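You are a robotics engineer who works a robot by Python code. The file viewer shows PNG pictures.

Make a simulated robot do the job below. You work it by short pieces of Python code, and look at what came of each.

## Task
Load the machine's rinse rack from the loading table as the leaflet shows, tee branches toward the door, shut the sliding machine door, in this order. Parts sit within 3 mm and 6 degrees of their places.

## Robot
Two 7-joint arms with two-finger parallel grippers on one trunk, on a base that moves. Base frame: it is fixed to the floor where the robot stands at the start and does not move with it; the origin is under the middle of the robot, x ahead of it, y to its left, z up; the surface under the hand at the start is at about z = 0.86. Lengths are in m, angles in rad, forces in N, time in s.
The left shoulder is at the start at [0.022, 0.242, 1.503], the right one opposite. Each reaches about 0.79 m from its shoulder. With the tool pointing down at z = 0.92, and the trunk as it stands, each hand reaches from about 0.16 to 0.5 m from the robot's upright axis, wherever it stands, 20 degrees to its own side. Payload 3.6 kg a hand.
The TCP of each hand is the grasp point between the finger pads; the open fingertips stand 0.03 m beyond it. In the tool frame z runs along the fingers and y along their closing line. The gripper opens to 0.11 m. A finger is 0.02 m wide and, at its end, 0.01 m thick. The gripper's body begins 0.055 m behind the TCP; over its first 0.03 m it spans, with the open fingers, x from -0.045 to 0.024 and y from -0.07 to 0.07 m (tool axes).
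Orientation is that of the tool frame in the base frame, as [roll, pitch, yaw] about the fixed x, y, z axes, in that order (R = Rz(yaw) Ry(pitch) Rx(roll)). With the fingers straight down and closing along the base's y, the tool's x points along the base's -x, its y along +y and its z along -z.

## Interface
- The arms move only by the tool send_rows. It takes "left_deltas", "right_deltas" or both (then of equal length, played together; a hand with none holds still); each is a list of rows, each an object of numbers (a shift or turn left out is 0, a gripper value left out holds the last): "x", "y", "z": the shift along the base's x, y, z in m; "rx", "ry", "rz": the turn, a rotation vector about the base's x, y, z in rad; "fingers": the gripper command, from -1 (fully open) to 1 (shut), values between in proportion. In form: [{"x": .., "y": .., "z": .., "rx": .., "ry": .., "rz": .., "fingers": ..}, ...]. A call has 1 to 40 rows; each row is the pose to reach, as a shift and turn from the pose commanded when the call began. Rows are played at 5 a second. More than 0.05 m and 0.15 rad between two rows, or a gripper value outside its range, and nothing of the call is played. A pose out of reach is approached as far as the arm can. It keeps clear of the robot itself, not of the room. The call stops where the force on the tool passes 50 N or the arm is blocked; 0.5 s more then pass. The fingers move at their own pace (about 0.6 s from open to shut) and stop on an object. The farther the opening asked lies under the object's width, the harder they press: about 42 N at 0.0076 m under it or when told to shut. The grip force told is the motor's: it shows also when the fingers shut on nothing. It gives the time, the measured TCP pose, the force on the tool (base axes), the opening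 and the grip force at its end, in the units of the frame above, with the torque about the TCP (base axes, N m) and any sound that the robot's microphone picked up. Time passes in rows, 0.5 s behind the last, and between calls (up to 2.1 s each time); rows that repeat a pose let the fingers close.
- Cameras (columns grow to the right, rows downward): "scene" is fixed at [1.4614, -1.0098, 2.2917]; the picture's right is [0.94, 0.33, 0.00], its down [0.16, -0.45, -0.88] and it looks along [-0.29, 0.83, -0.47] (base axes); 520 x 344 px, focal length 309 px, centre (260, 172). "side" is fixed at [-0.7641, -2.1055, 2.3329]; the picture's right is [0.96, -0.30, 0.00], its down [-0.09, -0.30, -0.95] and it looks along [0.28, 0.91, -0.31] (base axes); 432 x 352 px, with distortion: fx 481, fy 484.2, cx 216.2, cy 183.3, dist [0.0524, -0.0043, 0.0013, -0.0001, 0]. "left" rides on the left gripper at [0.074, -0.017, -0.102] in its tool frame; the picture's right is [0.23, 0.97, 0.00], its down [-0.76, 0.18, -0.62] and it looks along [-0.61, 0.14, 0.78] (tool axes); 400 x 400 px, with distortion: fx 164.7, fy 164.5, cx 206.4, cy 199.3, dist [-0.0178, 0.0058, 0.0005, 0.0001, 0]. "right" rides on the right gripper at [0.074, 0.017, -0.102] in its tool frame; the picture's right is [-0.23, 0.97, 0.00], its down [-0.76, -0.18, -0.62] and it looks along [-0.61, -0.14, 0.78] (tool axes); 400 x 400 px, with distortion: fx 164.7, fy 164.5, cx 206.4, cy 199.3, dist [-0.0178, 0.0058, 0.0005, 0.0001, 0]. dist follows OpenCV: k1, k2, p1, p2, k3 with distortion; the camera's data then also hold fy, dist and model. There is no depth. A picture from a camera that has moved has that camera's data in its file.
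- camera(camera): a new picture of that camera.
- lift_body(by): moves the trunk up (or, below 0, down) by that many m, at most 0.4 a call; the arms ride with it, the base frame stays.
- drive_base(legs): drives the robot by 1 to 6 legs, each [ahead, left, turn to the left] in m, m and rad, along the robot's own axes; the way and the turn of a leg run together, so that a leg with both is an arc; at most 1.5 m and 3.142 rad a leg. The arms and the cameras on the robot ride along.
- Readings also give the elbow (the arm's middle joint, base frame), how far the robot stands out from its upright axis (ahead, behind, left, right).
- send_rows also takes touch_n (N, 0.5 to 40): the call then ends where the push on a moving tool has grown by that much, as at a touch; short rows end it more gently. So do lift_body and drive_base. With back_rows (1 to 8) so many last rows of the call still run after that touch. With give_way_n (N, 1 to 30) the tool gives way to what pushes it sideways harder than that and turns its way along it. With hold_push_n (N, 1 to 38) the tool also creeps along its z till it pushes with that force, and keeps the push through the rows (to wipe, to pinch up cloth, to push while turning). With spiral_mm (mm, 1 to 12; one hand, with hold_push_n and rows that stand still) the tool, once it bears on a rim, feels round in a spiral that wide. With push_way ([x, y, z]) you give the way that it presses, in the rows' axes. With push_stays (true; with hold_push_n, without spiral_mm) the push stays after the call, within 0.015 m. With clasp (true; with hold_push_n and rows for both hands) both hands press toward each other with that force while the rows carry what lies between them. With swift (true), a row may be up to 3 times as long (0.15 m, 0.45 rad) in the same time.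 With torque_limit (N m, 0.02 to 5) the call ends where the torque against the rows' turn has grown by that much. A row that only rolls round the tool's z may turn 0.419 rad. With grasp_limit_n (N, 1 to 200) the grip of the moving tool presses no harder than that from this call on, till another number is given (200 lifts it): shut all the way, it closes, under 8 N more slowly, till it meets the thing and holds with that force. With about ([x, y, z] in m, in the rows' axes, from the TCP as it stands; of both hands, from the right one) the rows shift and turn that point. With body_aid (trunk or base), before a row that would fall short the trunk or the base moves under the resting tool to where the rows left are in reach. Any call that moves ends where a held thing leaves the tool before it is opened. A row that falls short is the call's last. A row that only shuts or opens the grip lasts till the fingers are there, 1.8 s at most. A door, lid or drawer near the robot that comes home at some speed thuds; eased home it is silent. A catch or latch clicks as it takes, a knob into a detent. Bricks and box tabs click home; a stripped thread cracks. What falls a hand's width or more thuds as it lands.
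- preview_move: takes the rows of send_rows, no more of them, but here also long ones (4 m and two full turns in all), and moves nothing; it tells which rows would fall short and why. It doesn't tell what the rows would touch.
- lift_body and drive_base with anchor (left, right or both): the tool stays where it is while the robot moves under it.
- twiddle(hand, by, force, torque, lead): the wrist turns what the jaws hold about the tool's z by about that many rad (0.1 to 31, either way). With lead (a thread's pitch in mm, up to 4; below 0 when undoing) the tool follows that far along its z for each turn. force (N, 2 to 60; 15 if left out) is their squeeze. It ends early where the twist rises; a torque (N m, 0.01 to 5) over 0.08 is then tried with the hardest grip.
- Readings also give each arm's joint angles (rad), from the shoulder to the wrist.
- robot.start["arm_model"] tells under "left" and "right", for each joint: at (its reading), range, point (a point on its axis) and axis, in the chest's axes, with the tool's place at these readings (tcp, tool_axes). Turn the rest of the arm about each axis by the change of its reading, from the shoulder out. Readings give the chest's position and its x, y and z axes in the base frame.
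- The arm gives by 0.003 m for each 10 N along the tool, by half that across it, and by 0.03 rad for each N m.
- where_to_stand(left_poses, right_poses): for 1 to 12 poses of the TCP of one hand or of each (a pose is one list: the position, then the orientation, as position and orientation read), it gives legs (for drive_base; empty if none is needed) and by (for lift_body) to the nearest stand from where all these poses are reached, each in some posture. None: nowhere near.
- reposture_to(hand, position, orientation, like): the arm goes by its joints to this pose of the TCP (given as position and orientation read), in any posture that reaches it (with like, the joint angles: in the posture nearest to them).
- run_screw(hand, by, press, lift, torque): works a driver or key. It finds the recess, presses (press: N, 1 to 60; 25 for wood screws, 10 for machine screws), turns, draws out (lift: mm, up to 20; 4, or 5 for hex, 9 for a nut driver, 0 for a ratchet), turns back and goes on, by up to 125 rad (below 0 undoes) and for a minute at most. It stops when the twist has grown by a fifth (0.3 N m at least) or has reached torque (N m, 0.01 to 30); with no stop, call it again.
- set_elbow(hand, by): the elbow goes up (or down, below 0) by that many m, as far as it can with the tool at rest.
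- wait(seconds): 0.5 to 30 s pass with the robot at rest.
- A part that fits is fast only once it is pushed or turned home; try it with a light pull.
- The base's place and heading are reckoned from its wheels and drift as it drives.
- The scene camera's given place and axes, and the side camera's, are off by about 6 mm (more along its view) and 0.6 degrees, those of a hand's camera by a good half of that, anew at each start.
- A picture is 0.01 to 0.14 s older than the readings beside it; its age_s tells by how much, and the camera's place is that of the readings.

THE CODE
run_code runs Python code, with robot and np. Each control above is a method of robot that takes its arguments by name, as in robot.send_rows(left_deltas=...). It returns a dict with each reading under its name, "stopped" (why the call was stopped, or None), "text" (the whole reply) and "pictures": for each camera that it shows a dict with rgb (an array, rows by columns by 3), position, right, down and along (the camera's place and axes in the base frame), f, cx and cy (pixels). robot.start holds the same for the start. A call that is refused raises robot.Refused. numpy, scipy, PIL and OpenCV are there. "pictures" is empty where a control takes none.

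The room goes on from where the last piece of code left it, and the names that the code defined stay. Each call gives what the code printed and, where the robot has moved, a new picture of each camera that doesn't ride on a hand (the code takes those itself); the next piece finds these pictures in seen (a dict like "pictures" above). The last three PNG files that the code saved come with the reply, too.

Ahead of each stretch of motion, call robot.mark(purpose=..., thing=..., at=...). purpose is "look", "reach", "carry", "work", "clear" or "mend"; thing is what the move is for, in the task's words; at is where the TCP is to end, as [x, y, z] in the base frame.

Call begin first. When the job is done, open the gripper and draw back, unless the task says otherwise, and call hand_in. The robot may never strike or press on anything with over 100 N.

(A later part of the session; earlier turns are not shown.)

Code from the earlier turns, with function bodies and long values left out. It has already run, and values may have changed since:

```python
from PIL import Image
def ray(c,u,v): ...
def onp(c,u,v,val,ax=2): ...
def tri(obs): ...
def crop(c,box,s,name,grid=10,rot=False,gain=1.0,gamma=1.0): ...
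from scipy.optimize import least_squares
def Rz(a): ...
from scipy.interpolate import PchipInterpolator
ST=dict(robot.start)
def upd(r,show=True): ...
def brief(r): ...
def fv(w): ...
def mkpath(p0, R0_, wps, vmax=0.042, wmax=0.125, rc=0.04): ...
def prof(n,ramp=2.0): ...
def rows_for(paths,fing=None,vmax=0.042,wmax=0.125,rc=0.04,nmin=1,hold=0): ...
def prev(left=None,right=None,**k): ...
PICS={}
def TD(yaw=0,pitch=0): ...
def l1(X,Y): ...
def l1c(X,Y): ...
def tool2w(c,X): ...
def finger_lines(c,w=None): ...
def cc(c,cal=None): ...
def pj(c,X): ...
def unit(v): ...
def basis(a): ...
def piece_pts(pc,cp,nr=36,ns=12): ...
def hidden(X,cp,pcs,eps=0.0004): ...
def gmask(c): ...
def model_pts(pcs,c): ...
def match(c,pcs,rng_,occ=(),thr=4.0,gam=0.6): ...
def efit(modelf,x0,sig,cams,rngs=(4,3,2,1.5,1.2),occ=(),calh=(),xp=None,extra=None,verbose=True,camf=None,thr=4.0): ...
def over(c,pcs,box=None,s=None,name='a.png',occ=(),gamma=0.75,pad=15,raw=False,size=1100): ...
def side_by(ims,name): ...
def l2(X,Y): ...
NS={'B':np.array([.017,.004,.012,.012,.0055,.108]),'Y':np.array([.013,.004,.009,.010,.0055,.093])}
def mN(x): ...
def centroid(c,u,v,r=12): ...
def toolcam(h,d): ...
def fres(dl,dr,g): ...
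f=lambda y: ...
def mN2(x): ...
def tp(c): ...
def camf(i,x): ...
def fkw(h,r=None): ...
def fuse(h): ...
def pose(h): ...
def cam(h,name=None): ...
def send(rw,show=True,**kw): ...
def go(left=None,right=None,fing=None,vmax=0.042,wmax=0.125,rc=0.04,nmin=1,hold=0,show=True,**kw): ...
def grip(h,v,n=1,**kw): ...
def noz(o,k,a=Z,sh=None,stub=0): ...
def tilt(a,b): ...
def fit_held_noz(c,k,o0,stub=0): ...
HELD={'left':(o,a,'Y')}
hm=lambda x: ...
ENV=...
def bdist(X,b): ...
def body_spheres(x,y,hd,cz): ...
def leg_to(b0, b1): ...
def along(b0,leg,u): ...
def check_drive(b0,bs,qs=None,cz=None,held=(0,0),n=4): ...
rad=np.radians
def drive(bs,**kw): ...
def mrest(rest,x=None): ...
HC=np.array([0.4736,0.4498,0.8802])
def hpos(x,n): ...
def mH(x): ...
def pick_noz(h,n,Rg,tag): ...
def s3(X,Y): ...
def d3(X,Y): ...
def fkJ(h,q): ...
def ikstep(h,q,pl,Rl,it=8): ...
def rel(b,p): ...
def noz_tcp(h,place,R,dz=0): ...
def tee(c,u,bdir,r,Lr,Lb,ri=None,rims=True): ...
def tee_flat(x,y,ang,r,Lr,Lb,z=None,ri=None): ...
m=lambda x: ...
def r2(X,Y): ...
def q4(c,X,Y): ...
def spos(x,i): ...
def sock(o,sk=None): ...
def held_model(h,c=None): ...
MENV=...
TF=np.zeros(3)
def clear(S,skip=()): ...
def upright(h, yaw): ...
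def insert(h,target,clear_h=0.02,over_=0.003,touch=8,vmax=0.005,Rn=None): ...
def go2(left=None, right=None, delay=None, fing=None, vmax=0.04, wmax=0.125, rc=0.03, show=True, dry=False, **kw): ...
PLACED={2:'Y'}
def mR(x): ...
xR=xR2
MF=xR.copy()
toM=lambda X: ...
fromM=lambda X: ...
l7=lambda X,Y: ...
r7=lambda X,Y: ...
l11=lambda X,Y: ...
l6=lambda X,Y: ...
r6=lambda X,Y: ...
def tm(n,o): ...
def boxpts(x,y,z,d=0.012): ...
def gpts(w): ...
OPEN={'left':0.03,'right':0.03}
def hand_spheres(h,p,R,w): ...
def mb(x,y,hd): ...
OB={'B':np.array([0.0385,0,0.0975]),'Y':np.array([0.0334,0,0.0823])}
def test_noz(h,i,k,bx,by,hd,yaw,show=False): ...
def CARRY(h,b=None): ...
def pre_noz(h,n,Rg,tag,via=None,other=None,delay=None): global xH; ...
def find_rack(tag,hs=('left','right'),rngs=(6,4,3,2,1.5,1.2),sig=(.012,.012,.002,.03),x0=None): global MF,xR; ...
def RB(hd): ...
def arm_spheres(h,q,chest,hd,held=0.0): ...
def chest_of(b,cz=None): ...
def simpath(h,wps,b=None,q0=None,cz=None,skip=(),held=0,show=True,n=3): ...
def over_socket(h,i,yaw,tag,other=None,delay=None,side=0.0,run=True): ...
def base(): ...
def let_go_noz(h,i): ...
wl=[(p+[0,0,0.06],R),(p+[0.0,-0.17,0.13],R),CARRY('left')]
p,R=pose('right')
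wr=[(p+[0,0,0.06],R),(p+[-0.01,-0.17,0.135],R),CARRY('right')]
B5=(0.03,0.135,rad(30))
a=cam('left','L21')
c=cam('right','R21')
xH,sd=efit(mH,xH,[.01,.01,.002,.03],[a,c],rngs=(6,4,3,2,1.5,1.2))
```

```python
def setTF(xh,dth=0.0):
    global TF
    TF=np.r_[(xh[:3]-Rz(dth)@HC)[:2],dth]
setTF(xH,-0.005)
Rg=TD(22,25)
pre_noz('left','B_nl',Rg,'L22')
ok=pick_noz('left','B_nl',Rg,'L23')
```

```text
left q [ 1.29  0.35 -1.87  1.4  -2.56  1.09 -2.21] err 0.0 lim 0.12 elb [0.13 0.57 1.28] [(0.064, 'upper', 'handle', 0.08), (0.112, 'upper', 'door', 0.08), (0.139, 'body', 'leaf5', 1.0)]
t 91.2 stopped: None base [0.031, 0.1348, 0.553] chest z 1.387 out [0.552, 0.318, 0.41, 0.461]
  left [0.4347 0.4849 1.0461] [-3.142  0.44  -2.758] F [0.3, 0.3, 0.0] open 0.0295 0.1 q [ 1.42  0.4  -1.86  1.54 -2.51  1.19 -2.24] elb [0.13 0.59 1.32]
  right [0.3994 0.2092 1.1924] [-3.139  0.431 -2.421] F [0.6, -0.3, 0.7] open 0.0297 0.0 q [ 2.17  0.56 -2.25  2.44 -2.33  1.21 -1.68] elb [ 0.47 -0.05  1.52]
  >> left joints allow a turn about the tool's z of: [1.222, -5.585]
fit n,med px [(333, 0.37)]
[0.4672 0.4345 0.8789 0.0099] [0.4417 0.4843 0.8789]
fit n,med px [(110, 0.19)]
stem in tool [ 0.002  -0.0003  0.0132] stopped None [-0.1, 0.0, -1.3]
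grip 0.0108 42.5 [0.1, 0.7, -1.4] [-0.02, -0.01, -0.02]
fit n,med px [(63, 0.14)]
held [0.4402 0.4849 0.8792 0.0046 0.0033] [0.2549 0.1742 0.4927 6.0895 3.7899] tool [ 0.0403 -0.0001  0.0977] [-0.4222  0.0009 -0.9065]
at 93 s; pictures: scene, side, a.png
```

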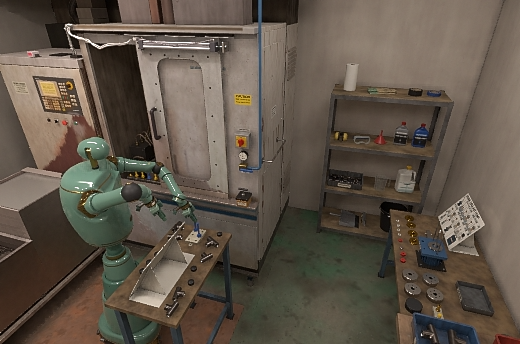

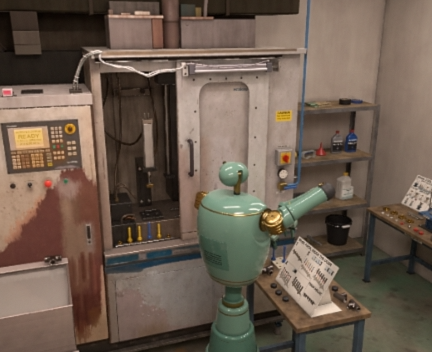

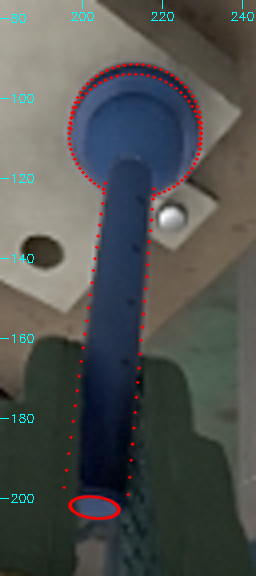

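```python
p,R=pose('left'); wl=[(p+[0,0,0.065],R),CARRY('left')]
Rg=TD(48,25); pg=hpos(xH,'B_fm')+[0,0,NS['B'][5]-0.018]-0.014*Rg[:,2]; via=[((0.43,0.35,1.15),TD(45,25))]
simpath('left',wl,skip=('holder','table'),held=.1)
go2(wl,via+[(pg+[0,0,.062],Rg)],delay={'right':4},dry=True,vmax=0.038,rc=0.025)
prev(right=via+[(pg+[0,0,.062],Rg),(pg,Rg)])
pre_noz('right','B_fm',Rg,'R22',via=via,other=wl,delay={'right':4})
ok=pick_noz('right','B_fm',Rg,'R23')
```

```text
left q [ 1.78  1.1  -1.95  2.45 -2.58  1.54 -2.14] err 0.0 lim 0.06 elb [-0.07  0.67  1.4 ] [(0.063, 'upper', 'handle', 0.92), (0.11, 'upper', 'door', 1.0), (0.129, 'held', 'leg1', 0.08)]
14 rows; arm gap (np.float64(0.14), 2) every row is in reach
11 rows: every row is in reach
right q [ 1.46 -0.04 -2.22  1.09 -2.09  0.8  -2.18] err 0.0 lim 0.16 elb [0.43 0.13 1.32] [(0.042, 'fing', 'leaf8', 0.21)]
t 96.3 stopped: None base [0.031, 0.1348, 0.553] chest z 1.387 out [0.57, 0.318, 0.575, 0.308]
  left [0.2176 0.5304 1.1706] [-3.139  0.44  -2.585] F [0.0, 0.7, -0.3] open 0.0108 41.8 q [ 1.76  1.1  -1.93  2.46 -2.6   1.55 -2.13] elb [-0.07  0.67  1.4 ]
  right [0.4871 0.4294 1.0458] [ 3.139  0.438 -2.303] F [-0.8, 1.0, 0.4] open 0.0297 0.0 q [ 1.61  0.02 -2.2   1.25 -2.06  0.88 -2.17] elb [0.44 0.13 1.37]
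  >> left joints allow a turn about the tool's z of: [1.222, -5.411] | right joints allow a turn about the tool's z of: [5.76, -0.873]
fit n,med px [(255, 0.51)]
[0.467  0.4354 0.8813 0.0328] [0.492  0.4362 0.8813]
fit n,med px [(107, 0.21)]
stem in tool [-0.0006 -0.0006  0.0151] stopped None [0.4, 0.3, -0.1]
grip 0.0109 42.0 [-0.1, 0.2, -0.1] [0.02, -0.01, 0.04]
fit n,med px [(64, 0.24)]
held [ 0.4924  0.4368  0.8797 -0.0035  0.0061] [0.2518 0.2242 0.522  4.9972 5.5354] tool [ 0.0379 -0.0009  0.0987] [-0.4261  0.0086 -0.9046]
at 98 s; pictures: scene, side, a.png
```

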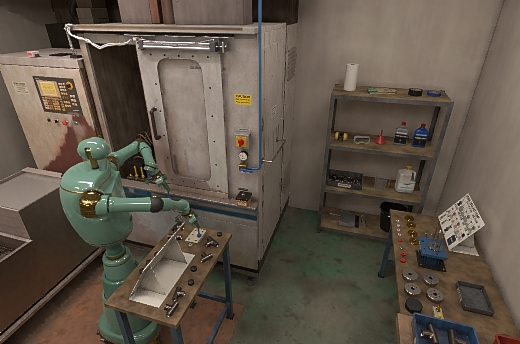

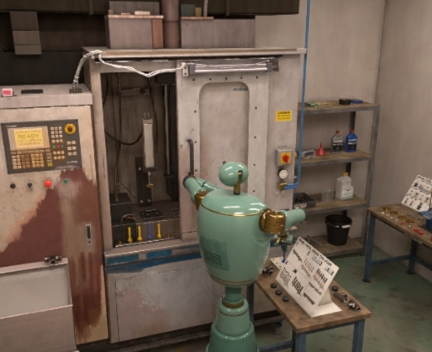

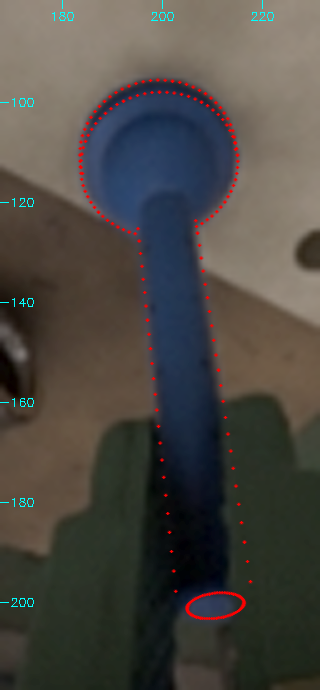

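```python
p,R=pose('right'); wr=[(p+[0,0,0.05],R),(p+[-0.08,-0.07,0.135],R),CARRY('right')]
qr,_,_=simpath('right',wr,skip=('holder','table'),held=.11)
QC={'left':np.array(ST['left_joint angles']),'right':qr}
def test_noz(h,i,k,bx,by,hd,yaw,show=False):
    b=mb(bx,by,hd); R=TD(yaw+np.degrees(MF[3]),25); t=spos(MF,i)+[0,0,.003]-R@OB[k]; side=0.07 if i==0 else -0.07
    q,em,o=simpath(h,[(t+[side,-0.15,0.12],R),(t+[side*.5,-0.03,0.085],R),(t+[0,0,.05],R),(t,R)],b,QC[h],show=show)
    return round(em,3),o[:4],q.round(1)
for bx,by in((.17,-.60),(.17,-.62),(.2,-.61),(.14,-.61)):
    for yaw in(135,150,165):
        print(bx,by,yaw,'L',test_noz('left',0,'B',bx,by,90,yaw)); print('          R',test_noz('right',5,'B',bx,by,90,180-yaw))
```

```text
right q [ 2.18  0.55 -2.26  2.44 -2.34  1.2  -1.66] err 0.0 lim 0.07 elb [ 0.46 -0.05  1.52] [(0.018, 'held', 'leaf5', 0.79)]
0.17 -0.6 135 L (np.float64(0.0), [(0.006, 'body', 'hose', 1.0), (0.011, 'fing', 'blk1', 1.0), (0.019, 'fore', 'jambL', 0.95), (0.03, 'fore', 'cab', 0.89)], array([ 1.3,  0.2, -1.8,  1. , -2.5,  1.5, -1.9]))
          R (np.float64(0.0), [(0.008, 'fore', 'door', 0.95), (0.027, 'fing', 'blk3', 1.0), (0.03, 'fore', 'handle', 0.86), (0.041, 'fing', 'plate', 0.95)], array([ 1.5,  0.1, -2.2,  1. , -2.1,  1.2, -1.7]))
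0.17 -0.6 150 L (np.float64(0.0), [(0.002, 'body', 'hose', 1.0), (0.01, 'fing', 'blk1', 1.0), (0.03, 'fore', 'jambL', 0.91), (0.033, 'upper', 'btn', 0.43)], array([ 1.3,  0.1, -1.7,  0.7, -2.5,  1.6, -1.8]))
          R (np.float64(0.0), [(0.02, 'fore', 'door', 0.92), (0.026, 'fing', 'blk3', 1.0), (0.037, 'upper', 'handle', 0.76), (0.04, 'fing', 'plate', 0.96)], array([ 1.5,  0. , -2.2,  0.7, -2. ,  1.4, -1.6]))
0.17 -0.6 165 L (np.float64(0.0), [(0.0, 'body', 'hose', 1.0), (0.011, 'fing', 'blk1', 1.0), (0.033, 'upper', 'btn', 0.46), (0.038, 'body', 'jambL', 0.96)], array([ 1.3, -0.1, -1.7,  0.3, -2.5,  1.6, -1.8]))
          R (np.float64(0.0), [(0.028, 'fing', 'blk3', 1.0), (0.035, 'fore', 'door', 0.93), (0.038, 'body', 'plate', 1.0), (0.042, 'upper', 'handle', 0.61)], array([ 1.4, -0.1, -2.2,  0.3, -1.9,  1.5, -1.7]))
0.17 -0.62 135 L (np.float64(0.0), [(0.006, 'body', 'hose', 1.0), (0.011, 'fing', 'blk1', 1.0), (0.03, 'fore', 'jambL', 0.95), (0.036, 'body', 'wallL', 0.95)], array([ 1.3,  0.1, -1.7,  0.8, -2.5,  1.5, -2. ]))
          R (np.float64(0.0), [(0.021, 'fore', 'door', 0.91), (0.027, 'fing', 'blk3', 1.0), (0.041, 'fing', 'plate', 0.95), (0.049, 'fore', 'handle', 0.86)], array([ 1.5,  0.1, -2.2,  0.8, -2. ,  1.2, -1.8]))
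0.17 -0.62 150 L (np.float64(0.0), [(0.002, 'body', 'hose', 1.0), (0.01, 'fing', 'blk1', 1.0), (0.035, 'body', 'jambL', 0.91), (0.045, 'body', 'wallL', 0.96)], array([ 1.3, -0. , -1.7,  0.4, -2.5,  1.5, -1.9]))
          R (np.float64(0.0), [(0.026, 'fing', 'blk3', 1.0), (0.035, 'fore', 'door', 0.92), (0.041, 'fing', 'plate', 0.96), (0.058, 'upper', 'handle', 0.72)], array([ 1.4, -0.1, -2.2,  0.4, -1.9,  1.4, -1.8]))
0.17 -0.62 165 L (np.float64(0.02), [(0.014, 'body', 'hose', 1.0), (0.025, 'fing', 'blk1', 0.96), (0.027, 'body', 'jambL', 1.0), (0.051, 'upper', 'btn', 0.46)], array([ 1.3, -0.1, -1.7,  0.4, -2.5,  1.7, -1.7]))
          R (np.float64(0.018), [(0.032, 'body', 'door', 1.0), (0.042, 'fing', 'blk3', 0.96), (0.049, 'fing', 'plate', 0.93), (0.062, 'upper', 'handle', 0.57)], array([ 1.4, -0.1, -2.2,  0.3, -1.9,  1.5, -1.7]))
0.2 -0.61 135 L (np.float64(0.0), [(0.006, 'body', 'hose', 1.0), (0.011, 'fing', 'blk1', 1.0), (0.026, 'fore', 'jambL', 0.95), (0.036, 'body', 'wallL', 0.95)], array([ 1.3,  0.3, -1.7,  0.9, -2.5,  1.5, -1.9]))
          R (np.float64(0.0), [(0.012, 'fore', 'door', 0.95), (0.027, 'fing', 'blk3', 1.0), (0.037, 'fore', 'handle', 0.86), (0.041, 'fing', 'plate', 0.95)], array([ 1.5,  0. , -2.2,  0.8, -2. ,  1.3, -1.8]))
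0.2 -0.61 150 L (np.float64(0.0), [(0.002, 'body', 'hose', 1.0), (0.01, 'fing', 'blk1', 1.0), (0.035, 'body', 'jambL', 0.91), (0.045, 'body', 'wallL', 0.96)], array([ 1.3,  0.1, -1.7,  0.7, -2.5,  1.6, -1.8]))
          R (np.float64(0.0), [(0.026, 'fing', 'blk3', 1.0), (0.027, 'fore', 'door', 0.92), (0.041, 'fing', 'plate', 0.96), (0.046, 'upper', 'handle', 0.72)], array([ 1.4, -0.1, -2.2,  0.5, -2. ,  1.4, -1.8]))
0.2 -0.61 165 L (np.float64(0.001), [(0.0, 'body', 'hose', 1.0), (0.012, 'fing', 'blk1', 0.96), (0.038, 'body', 'jambL', 0.96), (0.053, 'upper', 'btn', 0.46)], array([ 1.3, -0.1, -1.7,  0.2, -2.5,  1.6, -1.9]))
          R (np.float64(0.016), [(0.033, 'body', 'door', 1.0), (0.04, 'fing', 'blk3', 0.96), (0.048, 'fing', 'plate', 0.93), (0.049, 'upper', 'handle', 0.57)], array([ 1.4, -0.2, -2.3,  0.3, -1.9,  1.6, -1.7]))
0.14 -0.61 135 L (np.float64(0.0), [(0.006, 'body', 'hose', 1.0), (0.011, 'fing', 'blk1', 1.0), (0.023, 'fore', 'jambL', 0.95), (0.033, 'upper', 'btn', 0.42)], array([ 1.3,  0.1, -1.7,  0.8, -2.5,  1.5, -1.9]))
          R (np.float64(0.0), [(0.017, 'fore', 'door', 0.95), (0.027, 'fing', 'blk3', 1.0), (0.041, 'fing', 'plate', 0.95), (0.044, 'fore', 'handle', 0.86)], array([ 1.5,  0.2, -2.2,  0.9, -2. ,  1.2, -1.8]))
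0.14 -0.61 150 L (np.float64(0.0), [(0.002, 'body', 'hose', 1.0), (0.011, 'fing', 'blk1', 0.96), (0.034, 'upper', 'btn', 0.43), (0.035, 'body', 'jambL', 0.91)], array([ 1.3, -0.1, -1.7,  0.5, -2.5,  1.6, -1.9]))
          R (np.float64(0.0), [(0.026, 'fing', 'blk3', 1.0), (0.029, 'fore', 'door', 0.92), (0.041, 'fing', 'plate', 0.96), (0.052, 'upper', 'handle', 0.76)], array([ 1.5,  0.1, -2.2,  0.7, -2. ,  1.3, -1.7]))
0.14 -0.61 165 L (np.float64(0.018), [(0.012, 'body', 'hose', 1.0), (0.023, 'fing', 'blk1', 0.96), (0.027, 'body', 'jambL', 1.0), (0.033, 'upper', 'btn', 0.46)], array([ 1.3, -0.1, -1.8,  0.4, -2.4,  1.7, -1.7]))
          R (np.float64(0.001), [(0.029, 'fing', 'blk3', 1.0), (0.039, 'body', 'plate', 1.0), (0.045, 'body', 'door', 0.96), (0.056, 'upper', 'handle', 0.68)], array([ 1.3, -0.1, -2.2,  0.2, -1.9,  1.5, -1.8]))
at 98 s; pictures: none, as the robot has not moved
```

```python
MFS={'L6':np.array([-0.4862,0.9639,0.9255,0.0262]),'R6':np.array([-0.4862,0.9639,0.9255,0.0262])}
for k in('L7','R7','L11','R9','L12'): MFS[k]=np.array([-0.4857,0.9633,0.926,0.024])
for k in('M2l','M2r','N2l','N5r','R20','L20'): MFS[k]=np.array([-0.4885,0.9577,0.926,0.019])
def camM(k):
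    c=dict(cc(PICS[k])); m=MFS[k]; Rm=Rz(m[3]); c['position']=(c['position']-m[:3])@Rm
    for a_ in('right','down','along'): c[a_]=c[a_]@Rm
    c.pop('hand'); return c
ims=[];BX={}
for k in('L11','L20','R9','R20','R7','L7','N5r','N2l'):
    c=camM(k); u=pj(c,[[0.065,0.06,0.14]])[0]; x0=int(np.clip(u[0]-45,0,310)); y0=int(np.clip(u[1]-35,0,330)); BX[k]=(x0,y0)
    ims.append(crop(c,(x0,y0,x0+90,y0+70),5,None,grid=10,gamma=.5)); print(k,x0,y0)
Image.fromarray(np.vstack([np.hstack(ims[:3]),np.hstack(ims[3:6]),np.hstack(ims[6:]+[ims[0]*0])])).save('a.png')
```

```text
L11 83 172
L20 90 166
R9 234 168
R20 247 164
R7 276 162
L7 215 200
N5r 310 92
N2l 136 186
at 98 s; pictures: a.png
```

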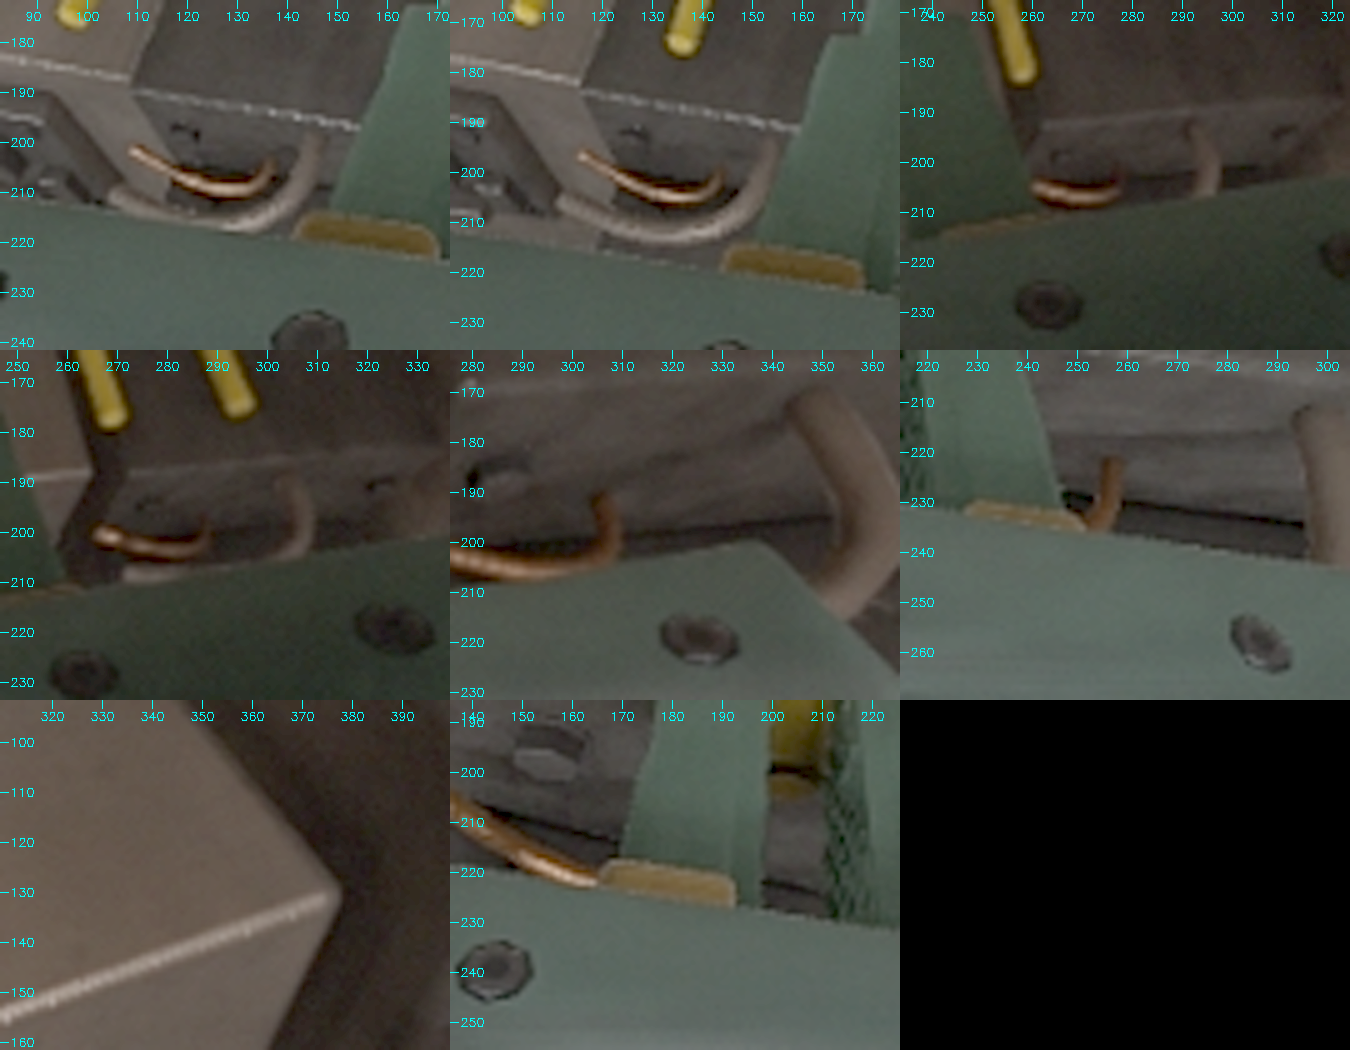

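```python
def tile(k,i,pts):
    ox,oy=450*(i%3),350*(i//3); return [(BX[k][0]+(X-ox)/5-.5,BX[k][1]+(Y-oy)/5-.5) for X,Y in pts]
l20=tile('L20',1,[(765,143),(758,180),(742,210),(712,228),(675,234),(635,230),(595,218),(563,203)])
oth={'R7':tile('R7',4,[(812,402),(840,445),(864,490),(866,535),(850,580),(828,605)]),'R20':tile('R20',3,[(290,482),(301,510),(297,540),(280,553),(140,575)]),'R9':tile('R9',2,[(1199,128),(1209,160),(1204,190)]),'L7':tile('L7',5,[(1317,415),(1328,490),(1330,550)])}
cL=camM('L20')
def curve(y): 
    X=np.array([onp(cL,u,v,y[0]+y[1]*i/7,1) for i,(u,v) in enumerate(l20)]); s=np.linspace(0,7,141); return np.c_[[PchipInterpolator(np.arange(8),X[:,k])(s) for k in range(3)]].T
def rs(y):
    X=curve(y); return np.concatenate([[np.linalg.norm(pj(camM(k),X)-p_,axis=1).min() for p_ in v] for k,v in oth.items()])
r=least_squares(rs,[0.053,0.01],diff_step=0.02); print(r.x,r.fun.round(1)); HOSE=curve(r.x)[::5]; print(HOSE[::4])
MENV.pop('hose',None)
def clear(S,skip=()):
    X=np.array([s[:3] for s in S]); r=np.array([s[3] for s in S]); o=[]
    Xm=(X-MF[:3])@Rz(MF[3]); Xt=(X-np.r_[TF[:2],0])@Rz(TF[2])
    for E,Y in((ENV,Xt),(MENV,Xm)):
        for k,b in E.items():
            if k in skip or k[:4] in skip: continue
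            d=bdist(Y,b)-r; i=d.argmin(); o.append((round(float(d[i]),3),k,S[i][4]))
    if 'hose' not in skip:
        d=np.linalg.norm(Xm[:,None]-HOSE[None],axis=2).min(1)-r-0.006; i=d.argmin(); o.append((round(float(d[i]),3),'hose',S[i][4]))
    return sorted(o)
for yaw in(120,130,140,150): print(yaw,test_noz('left',0,'B',0.19,-0.615,90,yaw))
```

```text
[0.0465 0.0202] [2.3 0.4 0.8 0.2 0.3 0.4 0.3 0.1 1.1 2.2 0.8 1.5 1.4 0.3 3.  0.3 0.5]
[[0.0274 0.0465 0.1171]
 [0.0264 0.0494 0.1366]
 [0.0305 0.0522 0.1526]
 [0.0424 0.0551 0.1634]
 [0.059  0.058  0.1685]
 [0.0782 0.0609 0.1688]
 [0.0987 0.0638 0.1651]
 [0.1163 0.0666 0.1591]]
120 (np.float64(0.0), [(0.014, 'fing', 'blk1', 0.94), (0.017, 'body', 'hose', 1.0), (0.018, 'fore', 'jambL', 0.94), (0.03, 'body', 'wallL', 0.94)], array([ 1.4,  0.3, -1.8,  1. , -2.5,  1.3, -2.1]))
130 (np.float64(0.0), [(0.012, 'fing', 'blk1', 0.94), (0.013, 'body', 'hose', 1.0), (0.025, 'fore', 'jambL', 0.94), (0.033, 'body', 'wallL', 0.94)], array([ 1.3,  0.2, -1.7,  0.9, -2.5,  1.4, -2. ]))
140 (np.float64(0.0), [(0.011, 'body', 'hose', 1.0), (0.011, 'fing', 'blk1', 0.95), (0.031, 'fore', 'jambL', 0.95), (0.039, 'body', 'wallL', 0.95)], array([ 1.3,  0.2, -1.7,  0.8, -2.5,  1.5, -1.9]))
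150 (np.float64(0.0), [(0.008, 'body', 'hose', 1.0), (0.01, 'fing', 'blk1', 1.0), (0.035, 'body', 'jambL', 0.91), (0.045, 'body', 'wallL', 0.96)], array([ 1.3,  0.1, -1.7,  0.6, -2.5,  1.6, -1.8]))
at 98 s; pictures: none, as the robot has not moved
```

```python
b=base(); wr=[(p+[0,0,0.05],R),(p+[-0.09,-0.07,0.135],R),(rel(b,(0.335,-0.10,1.19)),TD(np.degrees(b[2])+10,25))]
qr,_,_=simpath('right',wr,skip=('holder','table'),held=.11)
MF=MF+np.r_[-0.002,-0.008,0,0]; xR=MF.copy()
M3=mb(0.18,-0.612,90); check_drive(b,[M3],{'left':ST['left_joint angles'],'right':qr},held=(.11,.11),n=5)
robot.mark(purpose='carry',thing='blue nozzles',at=list(wr[-1][0]))
go(right=wr,vmax=0.036,rc=0.025); assert not ST['stopped']
robot.mark(purpose='carry',thing='blue nozzles to the rinse rack',at=list(CARRY('left',M3)[0]))
drive([M3]); find_rack('M3'); print(toM([*base()[:2],0]))
over_socket('left',0,133,'N1',side=0.07,run=False)
```

```text
right q [ 2.15  0.44 -2.19  2.43 -2.33  1.24 -1.59] err 0.0 lim 0.09 elb [ 0.46 -0.01  1.52] [(0.036, 'held', 'leaf4', 0.79)]
[(0.06, 'R', 'held', 'leaf5', np.float64(0.0)), (0.064, 'L', 'upper', 'handle', np.float64(0.0)), (0.075, 'B', 'chest', 'table', np.float64(0.0)), (0.075, 'L', 'upper', 'btn', np.float64(0.75)), (0.082, 'L', 'upper', 'cab', np.float64(0.67))]
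t 101.3 stopped: None base [0.031, 0.1348, 0.553] chest z 1.387 out [0.387, 0.318, 0.575, 0.426]
  left [0.2177 0.5304 1.1705] [-3.139  0.44  -2.585] F [0.8, 0.1, -1.1] open 0.0108 41.7 q [ 1.76  1.1  -1.93  2.46 -2.6   1.55 -2.13] elb [-0.07  0.67  1.4 ]
  right [0.3729 0.2297 1.1909] [-3.138  0.433 -2.414] F [0.5, 0.1, -0.5] open 0.0108 42.0 q [ 2.15  0.44 -2.2   2.43 -2.33  1.24 -1.58] elb [ 0.46 -0.01  1.52]
  >> right joints allow a turn about the tool's z of: [5.236, -1.92]
t 104.8 stopped: None base [-0.3018, 0.3414, 1.556] chest z 1.3864 out [0.387, 0.284, 0.576, 0.425]
  left [-0.5335  0.7125  1.1707] [-3.136  0.438 -1.583] F [-0.6, 0.1, -0.8] open 0.0108 42.2 q [ 1.76  1.1  -1.93  2.46 -2.6   1.55 -2.13] elb [-0.81  0.55  1.4 ]
  right [-0.1936  0.6804  1.1906] [-3.137  0.434 -1.413] F [0.9, 0.4, 0.0] open 0.0108 42.0 q [ 2.15  0.44 -2.2   2.43 -2.34  1.24 -1.58] elb [0.06 0.62 1.52]
fit n,med px [(840, 0.35), (493, 0.32)]
rack [-0.4875  0.9593  0.9252  0.0154] moved [ 2.5476  9.8251 -0.8352 -2.3371]
[ 0.1777 -0.613  -0.9252]
left q [ 1.34  0.26 -1.75  0.94 -2.51  1.46 -1.91] err 0.0 lim 0.1 elb [-0.59  0.68  1.3 ] [(0.01, 'fing', 'blk1', 0.95), (0.011, 'body', 'hose', 1.0), (0.02, 'fore', 'jambL', 0.95), (0.033, 'fore', 'cab', 0.89), (0.034, 'body', 'wallL', 0.95)]
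15 rows: every row is in reach
at 105 s; pictures: scene, side, a.png
```

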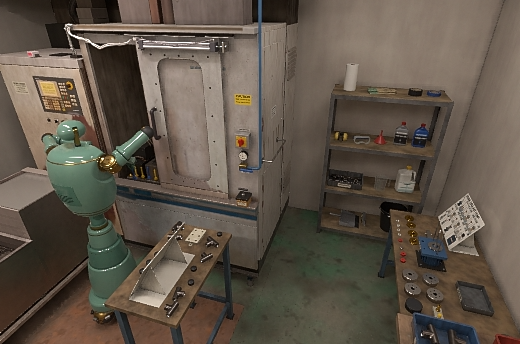

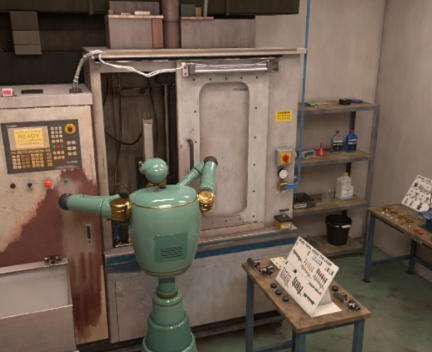

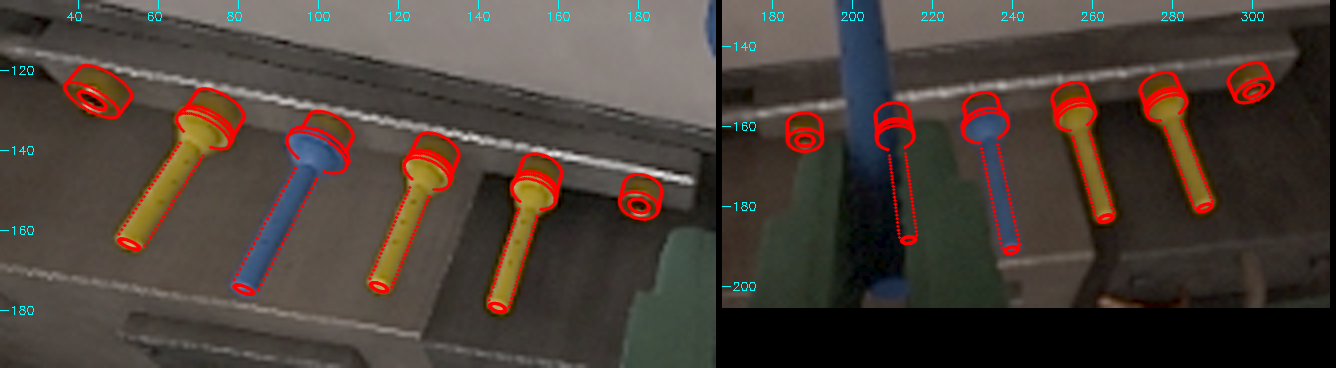

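```python
over_socket('left',0,138,'N1',side=0.06)
c=cam('right','N1r'); crop(c,(220,100,400,300),6,'b.png',grid=20,gamma=.5)
```

```text
left q [ 1.34  0.22 -1.75  0.88 -2.51  1.5  -1.87] err 0.0 lim 0.09 elb [-0.58  0.68  1.3 ] [(0.01, 'body', 'hose', 1.0), (0.01, 'fing', 'blk1', 0.95), (0.023, 'fore', 'jambL', 0.95), (0.036, 'body', 'wallL', 0.95), (0.038, 'fore', 'cab', 0.85)]
15 rows: every row is in reach
t 108.0 stopped: None base [-0.3015, 0.3414, 1.556] chest z 1.3813 out [0.652, 0.284, 0.374, 0.428]
  left [-0.4808  0.9565  1.0867] [ 3.139  0.434 -0.722] F [0.5, 0.1, -0.2] open 0.0108 42.0 q [ 1.51  0.27 -1.84  1.02 -2.4   1.57 -1.86] elb [-0.59  0.68  1.34]
  right [-0.1937  0.6807  1.1916] [-3.141  0.433 -1.412] F [0.3, 1.0, -1.0] open 0.0108 42.1 q [ 2.17  0.44 -2.18  2.43 -2.3   1.24 -1.6 ] elb [0.06 0.62 1.52]
  >> left joints allow a turn about the tool's z of: [1.222, -5.061]
fit n,med px [(196, 0.2)]
rack [-0.4891  0.9576  0.9265  0.0154] moved [-1.6474 -1.706   1.2558  0.0042]
offset mm [ 4.3151  1.4329 53.46  ]
at 108 s; pictures: scene, side, a.png, b.png
```

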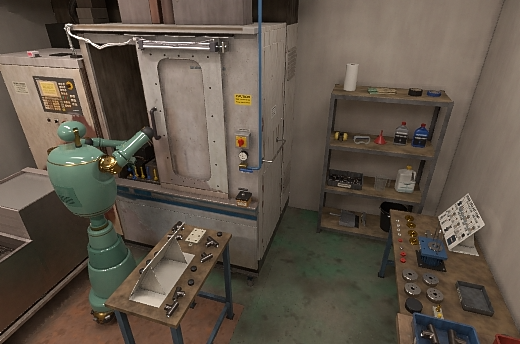

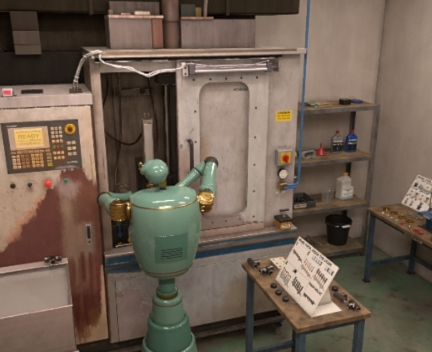

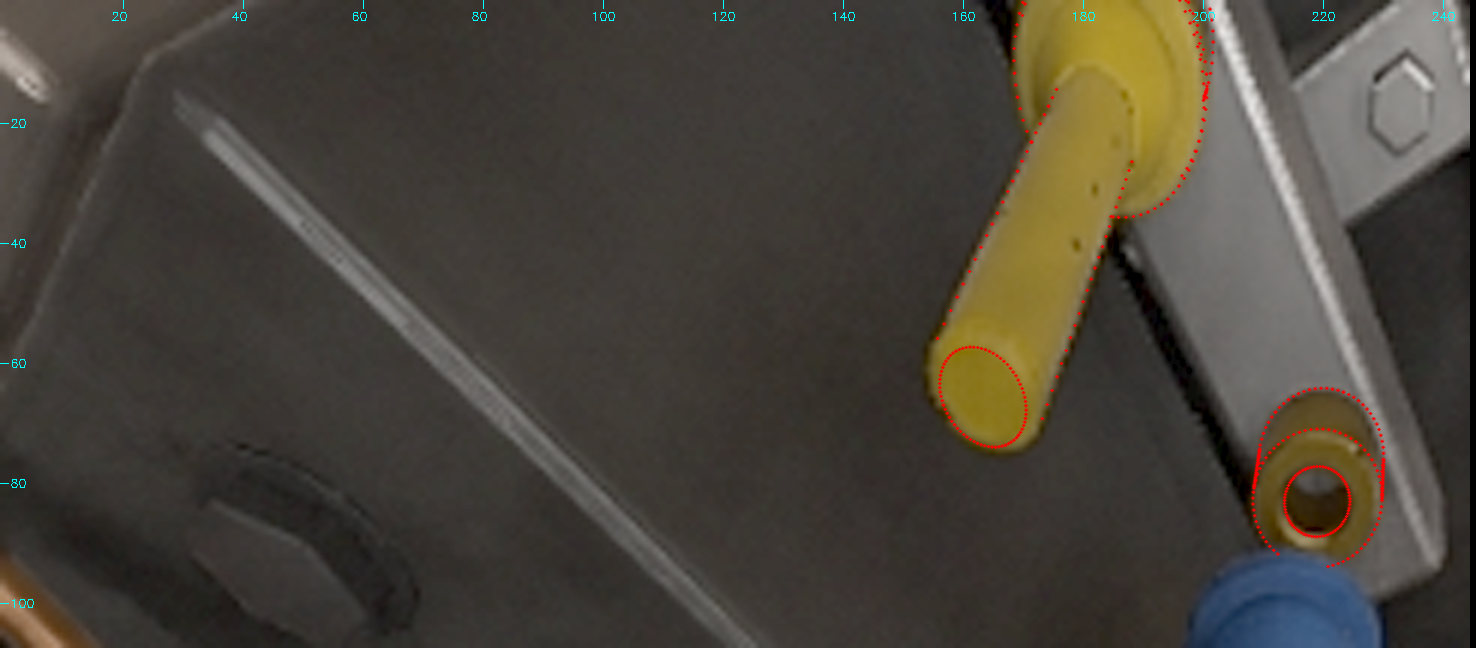

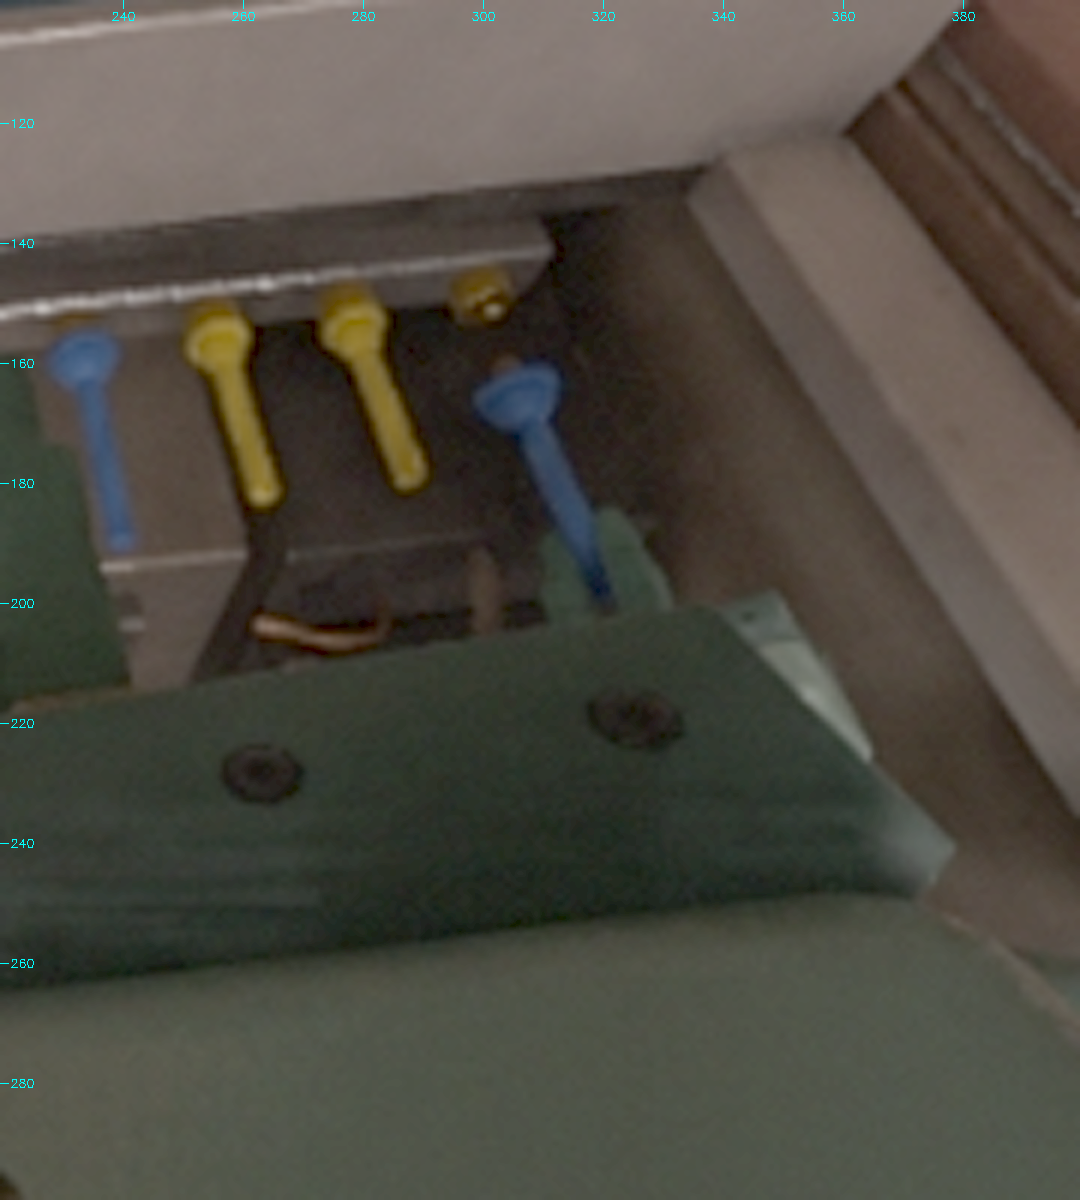

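```python
r=insert('left',spos(xR,0),clear_h=0.028,over_=0.006,touch=10)
c=cam('left','N1b'); c2=cam('right','N1br')
side_by([crop(c,(40,20,300,240),4,None,grid=20,gamma=.55),crop(c2,(240,120,400,300),4,None,grid=20,gamma=.5)],'a.png')
```

```text
part offset mm [ 4.3151  1.4329 53.46  ] axis [0.001  0.0015 1.    ]
t 111.2 stopped: stopped in row 14 (left hand): the force on the tool changed by as much as was asked; the commanded pose now lies on the row's line, as far along as the tool got base [-0.3015, 0.3415, 1.554] chest z 1.3812 out [0.65, 0.284, 0.364, 0.429]
  left [-0.4863  0.9557  1.0366] [ 3.141  0.431 -0.723] F [1.6, 0.5, -3.0] open 0.0108 41.8 q [ 1.41  0.24 -1.85  0.93 -2.41  1.46 -1.83] elb [-0.58  0.68  1.31]
  right [-0.1927  0.6826  1.1942] [-3.141  0.435 -1.412] F [0.7, -0.5, -0.4] open 0.0108 42.0 q [ 2.18  0.45 -2.18  2.43 -2.29  1.24 -1.61] elb [0.06 0.62 1.52]
  >> left joints allow a turn about the tool's z of: [1.222, -4.887] | heard: snap | stopped in row 14 (left hand): the force on the tool changed by as much as was asked; the commanded pose now lies on the row's line, as far along as the tool got
after mm [-0.0836  0.288   3.9049] [-0.03, -0.17, 0.02]
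at 111 s; pictures: scene, side, a.png
```

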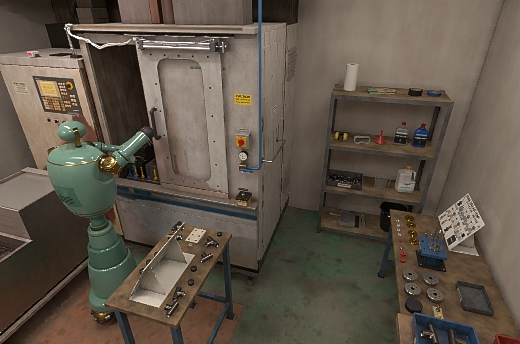

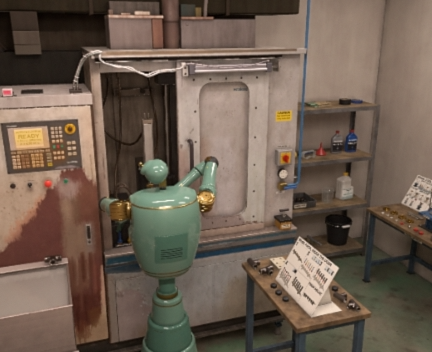

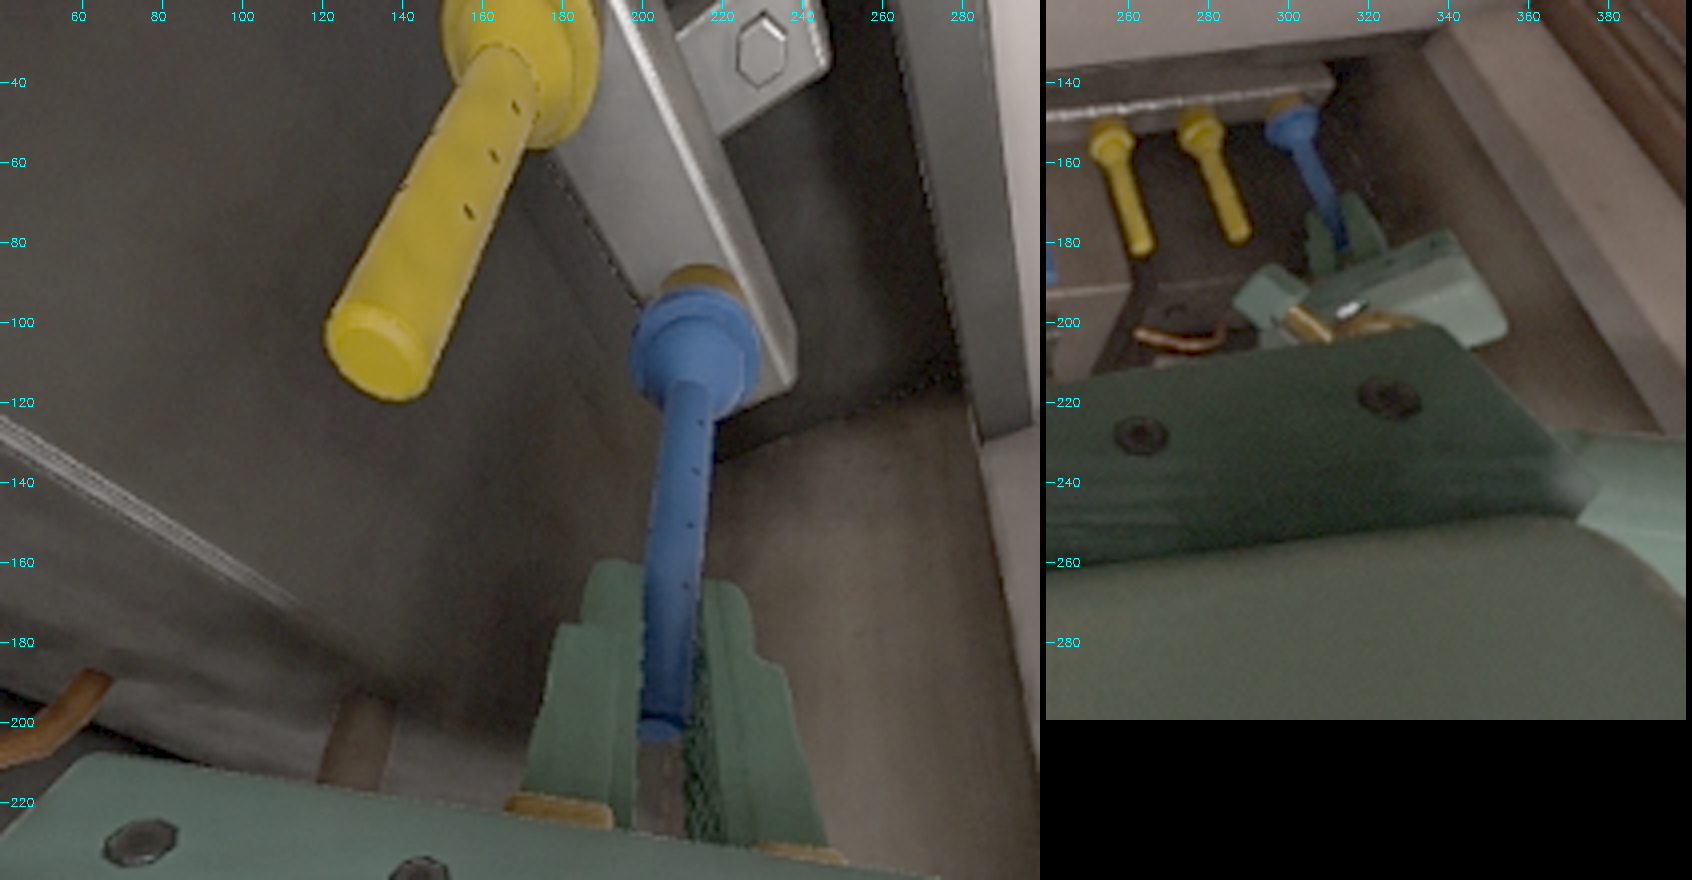

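```python
for k in('N1l','N1b','N1r','N1br'): MFS[k]=MF.copy()
def line_yz(obs):
    # edge parallel to x in the machine frame: intersect planes
    A=[];b_=[]
    for k,u,v in obs:
        o,d=ray(camM(k),u,v); n=unit([d[2],-d[1]]); A.append(n); b_.append(n@o[1:])
    s=np.linalg.lstsq(np.array(A),np.array(b_),rcond=None)[0]; return s,(np.array(A)@s-b_)*1000
print('block edge',line_yz([('N1l',400/6-.5,300/6-.5),('N1l',700/6-.5,590/6-.5),('N1b',40+100/4-.5,20+487/4-.5),('N1b',40+250/4-.5,20+580/4-.5),('L11',800/6-.5,60+808/6-.5),('R7',200+(1250-806)/4-.5,130+142/4-.5)]))
print('hose foot',tri([(camM('N1b'),40+362/4-.5,20+712/4-.5),(camM('R7'),*r7(1402,175)[1:]),(camM('L7'),*l7(398,256)[1:])]))
for yaw in(25,35,45): over_socket('right',5,yaw,'N6',side=-0.06,run=False)
```

```text
block edge (array([0.0343, 0.1112]), array([ 0.4377,  0.1906, -0.2559, -0.1128,  0.8755, -1.1066]))
hose foot (array([0.0253, 0.0495, 0.1142]), [0.001, 0.0012, 0.0014])
right q [ 1.35 -0.23 -2.2   0.19 -1.93  1.45 -1.89] err 0.0016 lim 0.12 elb [-0.15  0.66  1.29] [(0.029, 'fing', 'blk3', 1.0), (0.039, 'fore', 'door', 0.92), (0.041, 'fing', 'plate', 0.96), (0.056, 'upper', 'handle', 0.72), (0.079, 'fing', 'sill', 1.0)]
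18 rows: right hand would fall short: row 18 (row 18: the arm is stretched; short by 0.01 m and 0.0 rad; the last pose is in reach with the trunk moved by -0.15 m; with body_aid the robot looks for a place from which the rows are in reach)
right q [ 1.46 -0.06 -2.2   0.61 -1.98  1.34 -1.77] err 0.0001 lim 0.12 elb [-0.1   0.68  1.32] [(0.027, 'fing', 'blk3', 1.0), (0.028, 'fore', 'door', 0.91), (0.041, 'fing', 'plate', 0.96), (0.054, 'upper', 'handle', 0.74), (0.081, 'fing', 'sill', 1.0)]
17 rows: every row is in reach
right q [ 1.5   0.02 -2.2   0.78 -2.01  1.25 -1.79] err 0.0 lim 0.13 elb [-0.07  0.68  1.33] [(0.019, 'fore', 'door', 0.95), (0.028, 'fing', 'blk3', 1.0), (0.042, 'fing', 'plate', 0.95), (0.045, 'fore', 'handle', 0.86), (0.174, 'fing', 'sill', 0.62)]
16 rows: every row is in reach
at 111 s; pictures: scene, side
```

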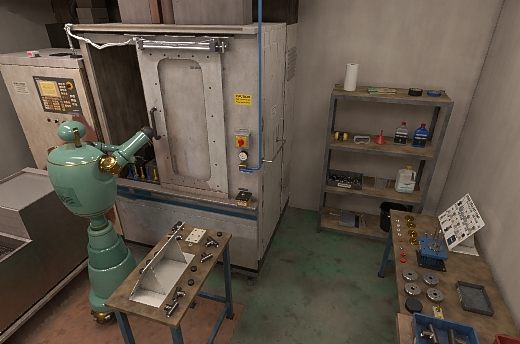

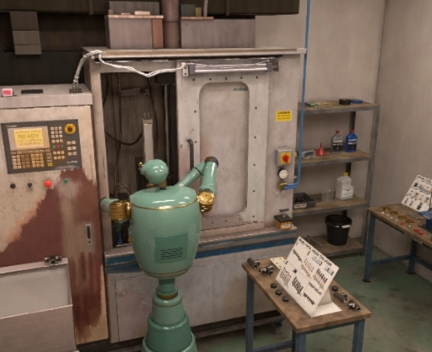

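```python
MFS['N2b']=np.array([-0.4894,0.9581,0.9253,0.015]); MFS['N2l']=MFS['N2b']
def line_xy(obs):
    A=[];b_=[]
    for k,u,v in obs:
        o,d=ray(camM(k),u,v); n=unit([d[1],-d[0]]); A.append(n); b_.append(n@o[:2])
    s=np.linalg.lstsq(np.array(A),np.array(b_),rcond=None)[0]; return s,(np.array(A)@s-b_)*1000
print('corner',line_xy([('N1l',250/6-.5,5/6-.5),('N1l',160/6-.5,52/6-.5),('N2b',100+322/5-.5,60+185/5-.5),('N2b',100+125/5-.5,60+750/5-.5),('L11',752/6-.5,60+545/6-.5),('L11',668/6-.5,60+760/6-.5),('R7',30+905/4-.5,20+410/4-.5),('R7',30+975/4-.5,20+570/4-.5)]))
MENV['blk1']=((-.06,.034,-.1),(.118,.6,.112))
robot.mark(purpose='clear',thing='blue nozzle',at=list(CARRY('left')[0]))
grip('left',fv(0.021),show=False); HELD['left']=None; PLACED[0]='B'; OPEN['left']=0.021
p,R=pose('left'); wl=[(p+[0,0,0.06],R),(p+[0.04,-0.04,0.09],R),(p+[0.06,-0.17,0.12],TD(115,25)),CARRY('left')]
q,em,o=simpath('left',wl,n=5)
over_socket('right',5,36,'N6',other=wl,delay={'right':6},side=-0.06,run=False)
```

```text
corner (array([0.12 , 0.043]), array([-0.4049, -0.6321,  0.2736,  0.2938, -1.0604,  1.619 , -2.004 ,  1.9485]))
left q [ 1.88  1.09 -2.04  2.46 -2.54  1.5  -2.11] err 0.0 lim 0.06 elb [-0.8   0.55  1.41] [(0.006, 'fing', 'blk1', 0.06), (0.018, 'fore', 'jambL', 0.06), (0.025, 'fing', 'hose', 0.06), (0.032, 'fore', 'cab', 0.12), (0.033, 'body', 'wallL', 0.06)]
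right q [ 1.47 -0.05 -2.2   0.63 -1.99  1.33 -1.77] err 0.0001 lim 0.12 elb [-0.09  0.68  1.32] [(0.026, 'fore', 'door', 0.91), (0.027, 'fing', 'blk3', 1.0), (0.041, 'fing', 'plate', 0.96), (0.053, 'upper', 'handle', 0.74), (0.081, 'fing', 'sill', 1.0)]
17 rows: every row is in reach
22 rows; arm gap (np.float64(0.096), 7) every row is in reach
at 112 s; pictures: scene, side
```

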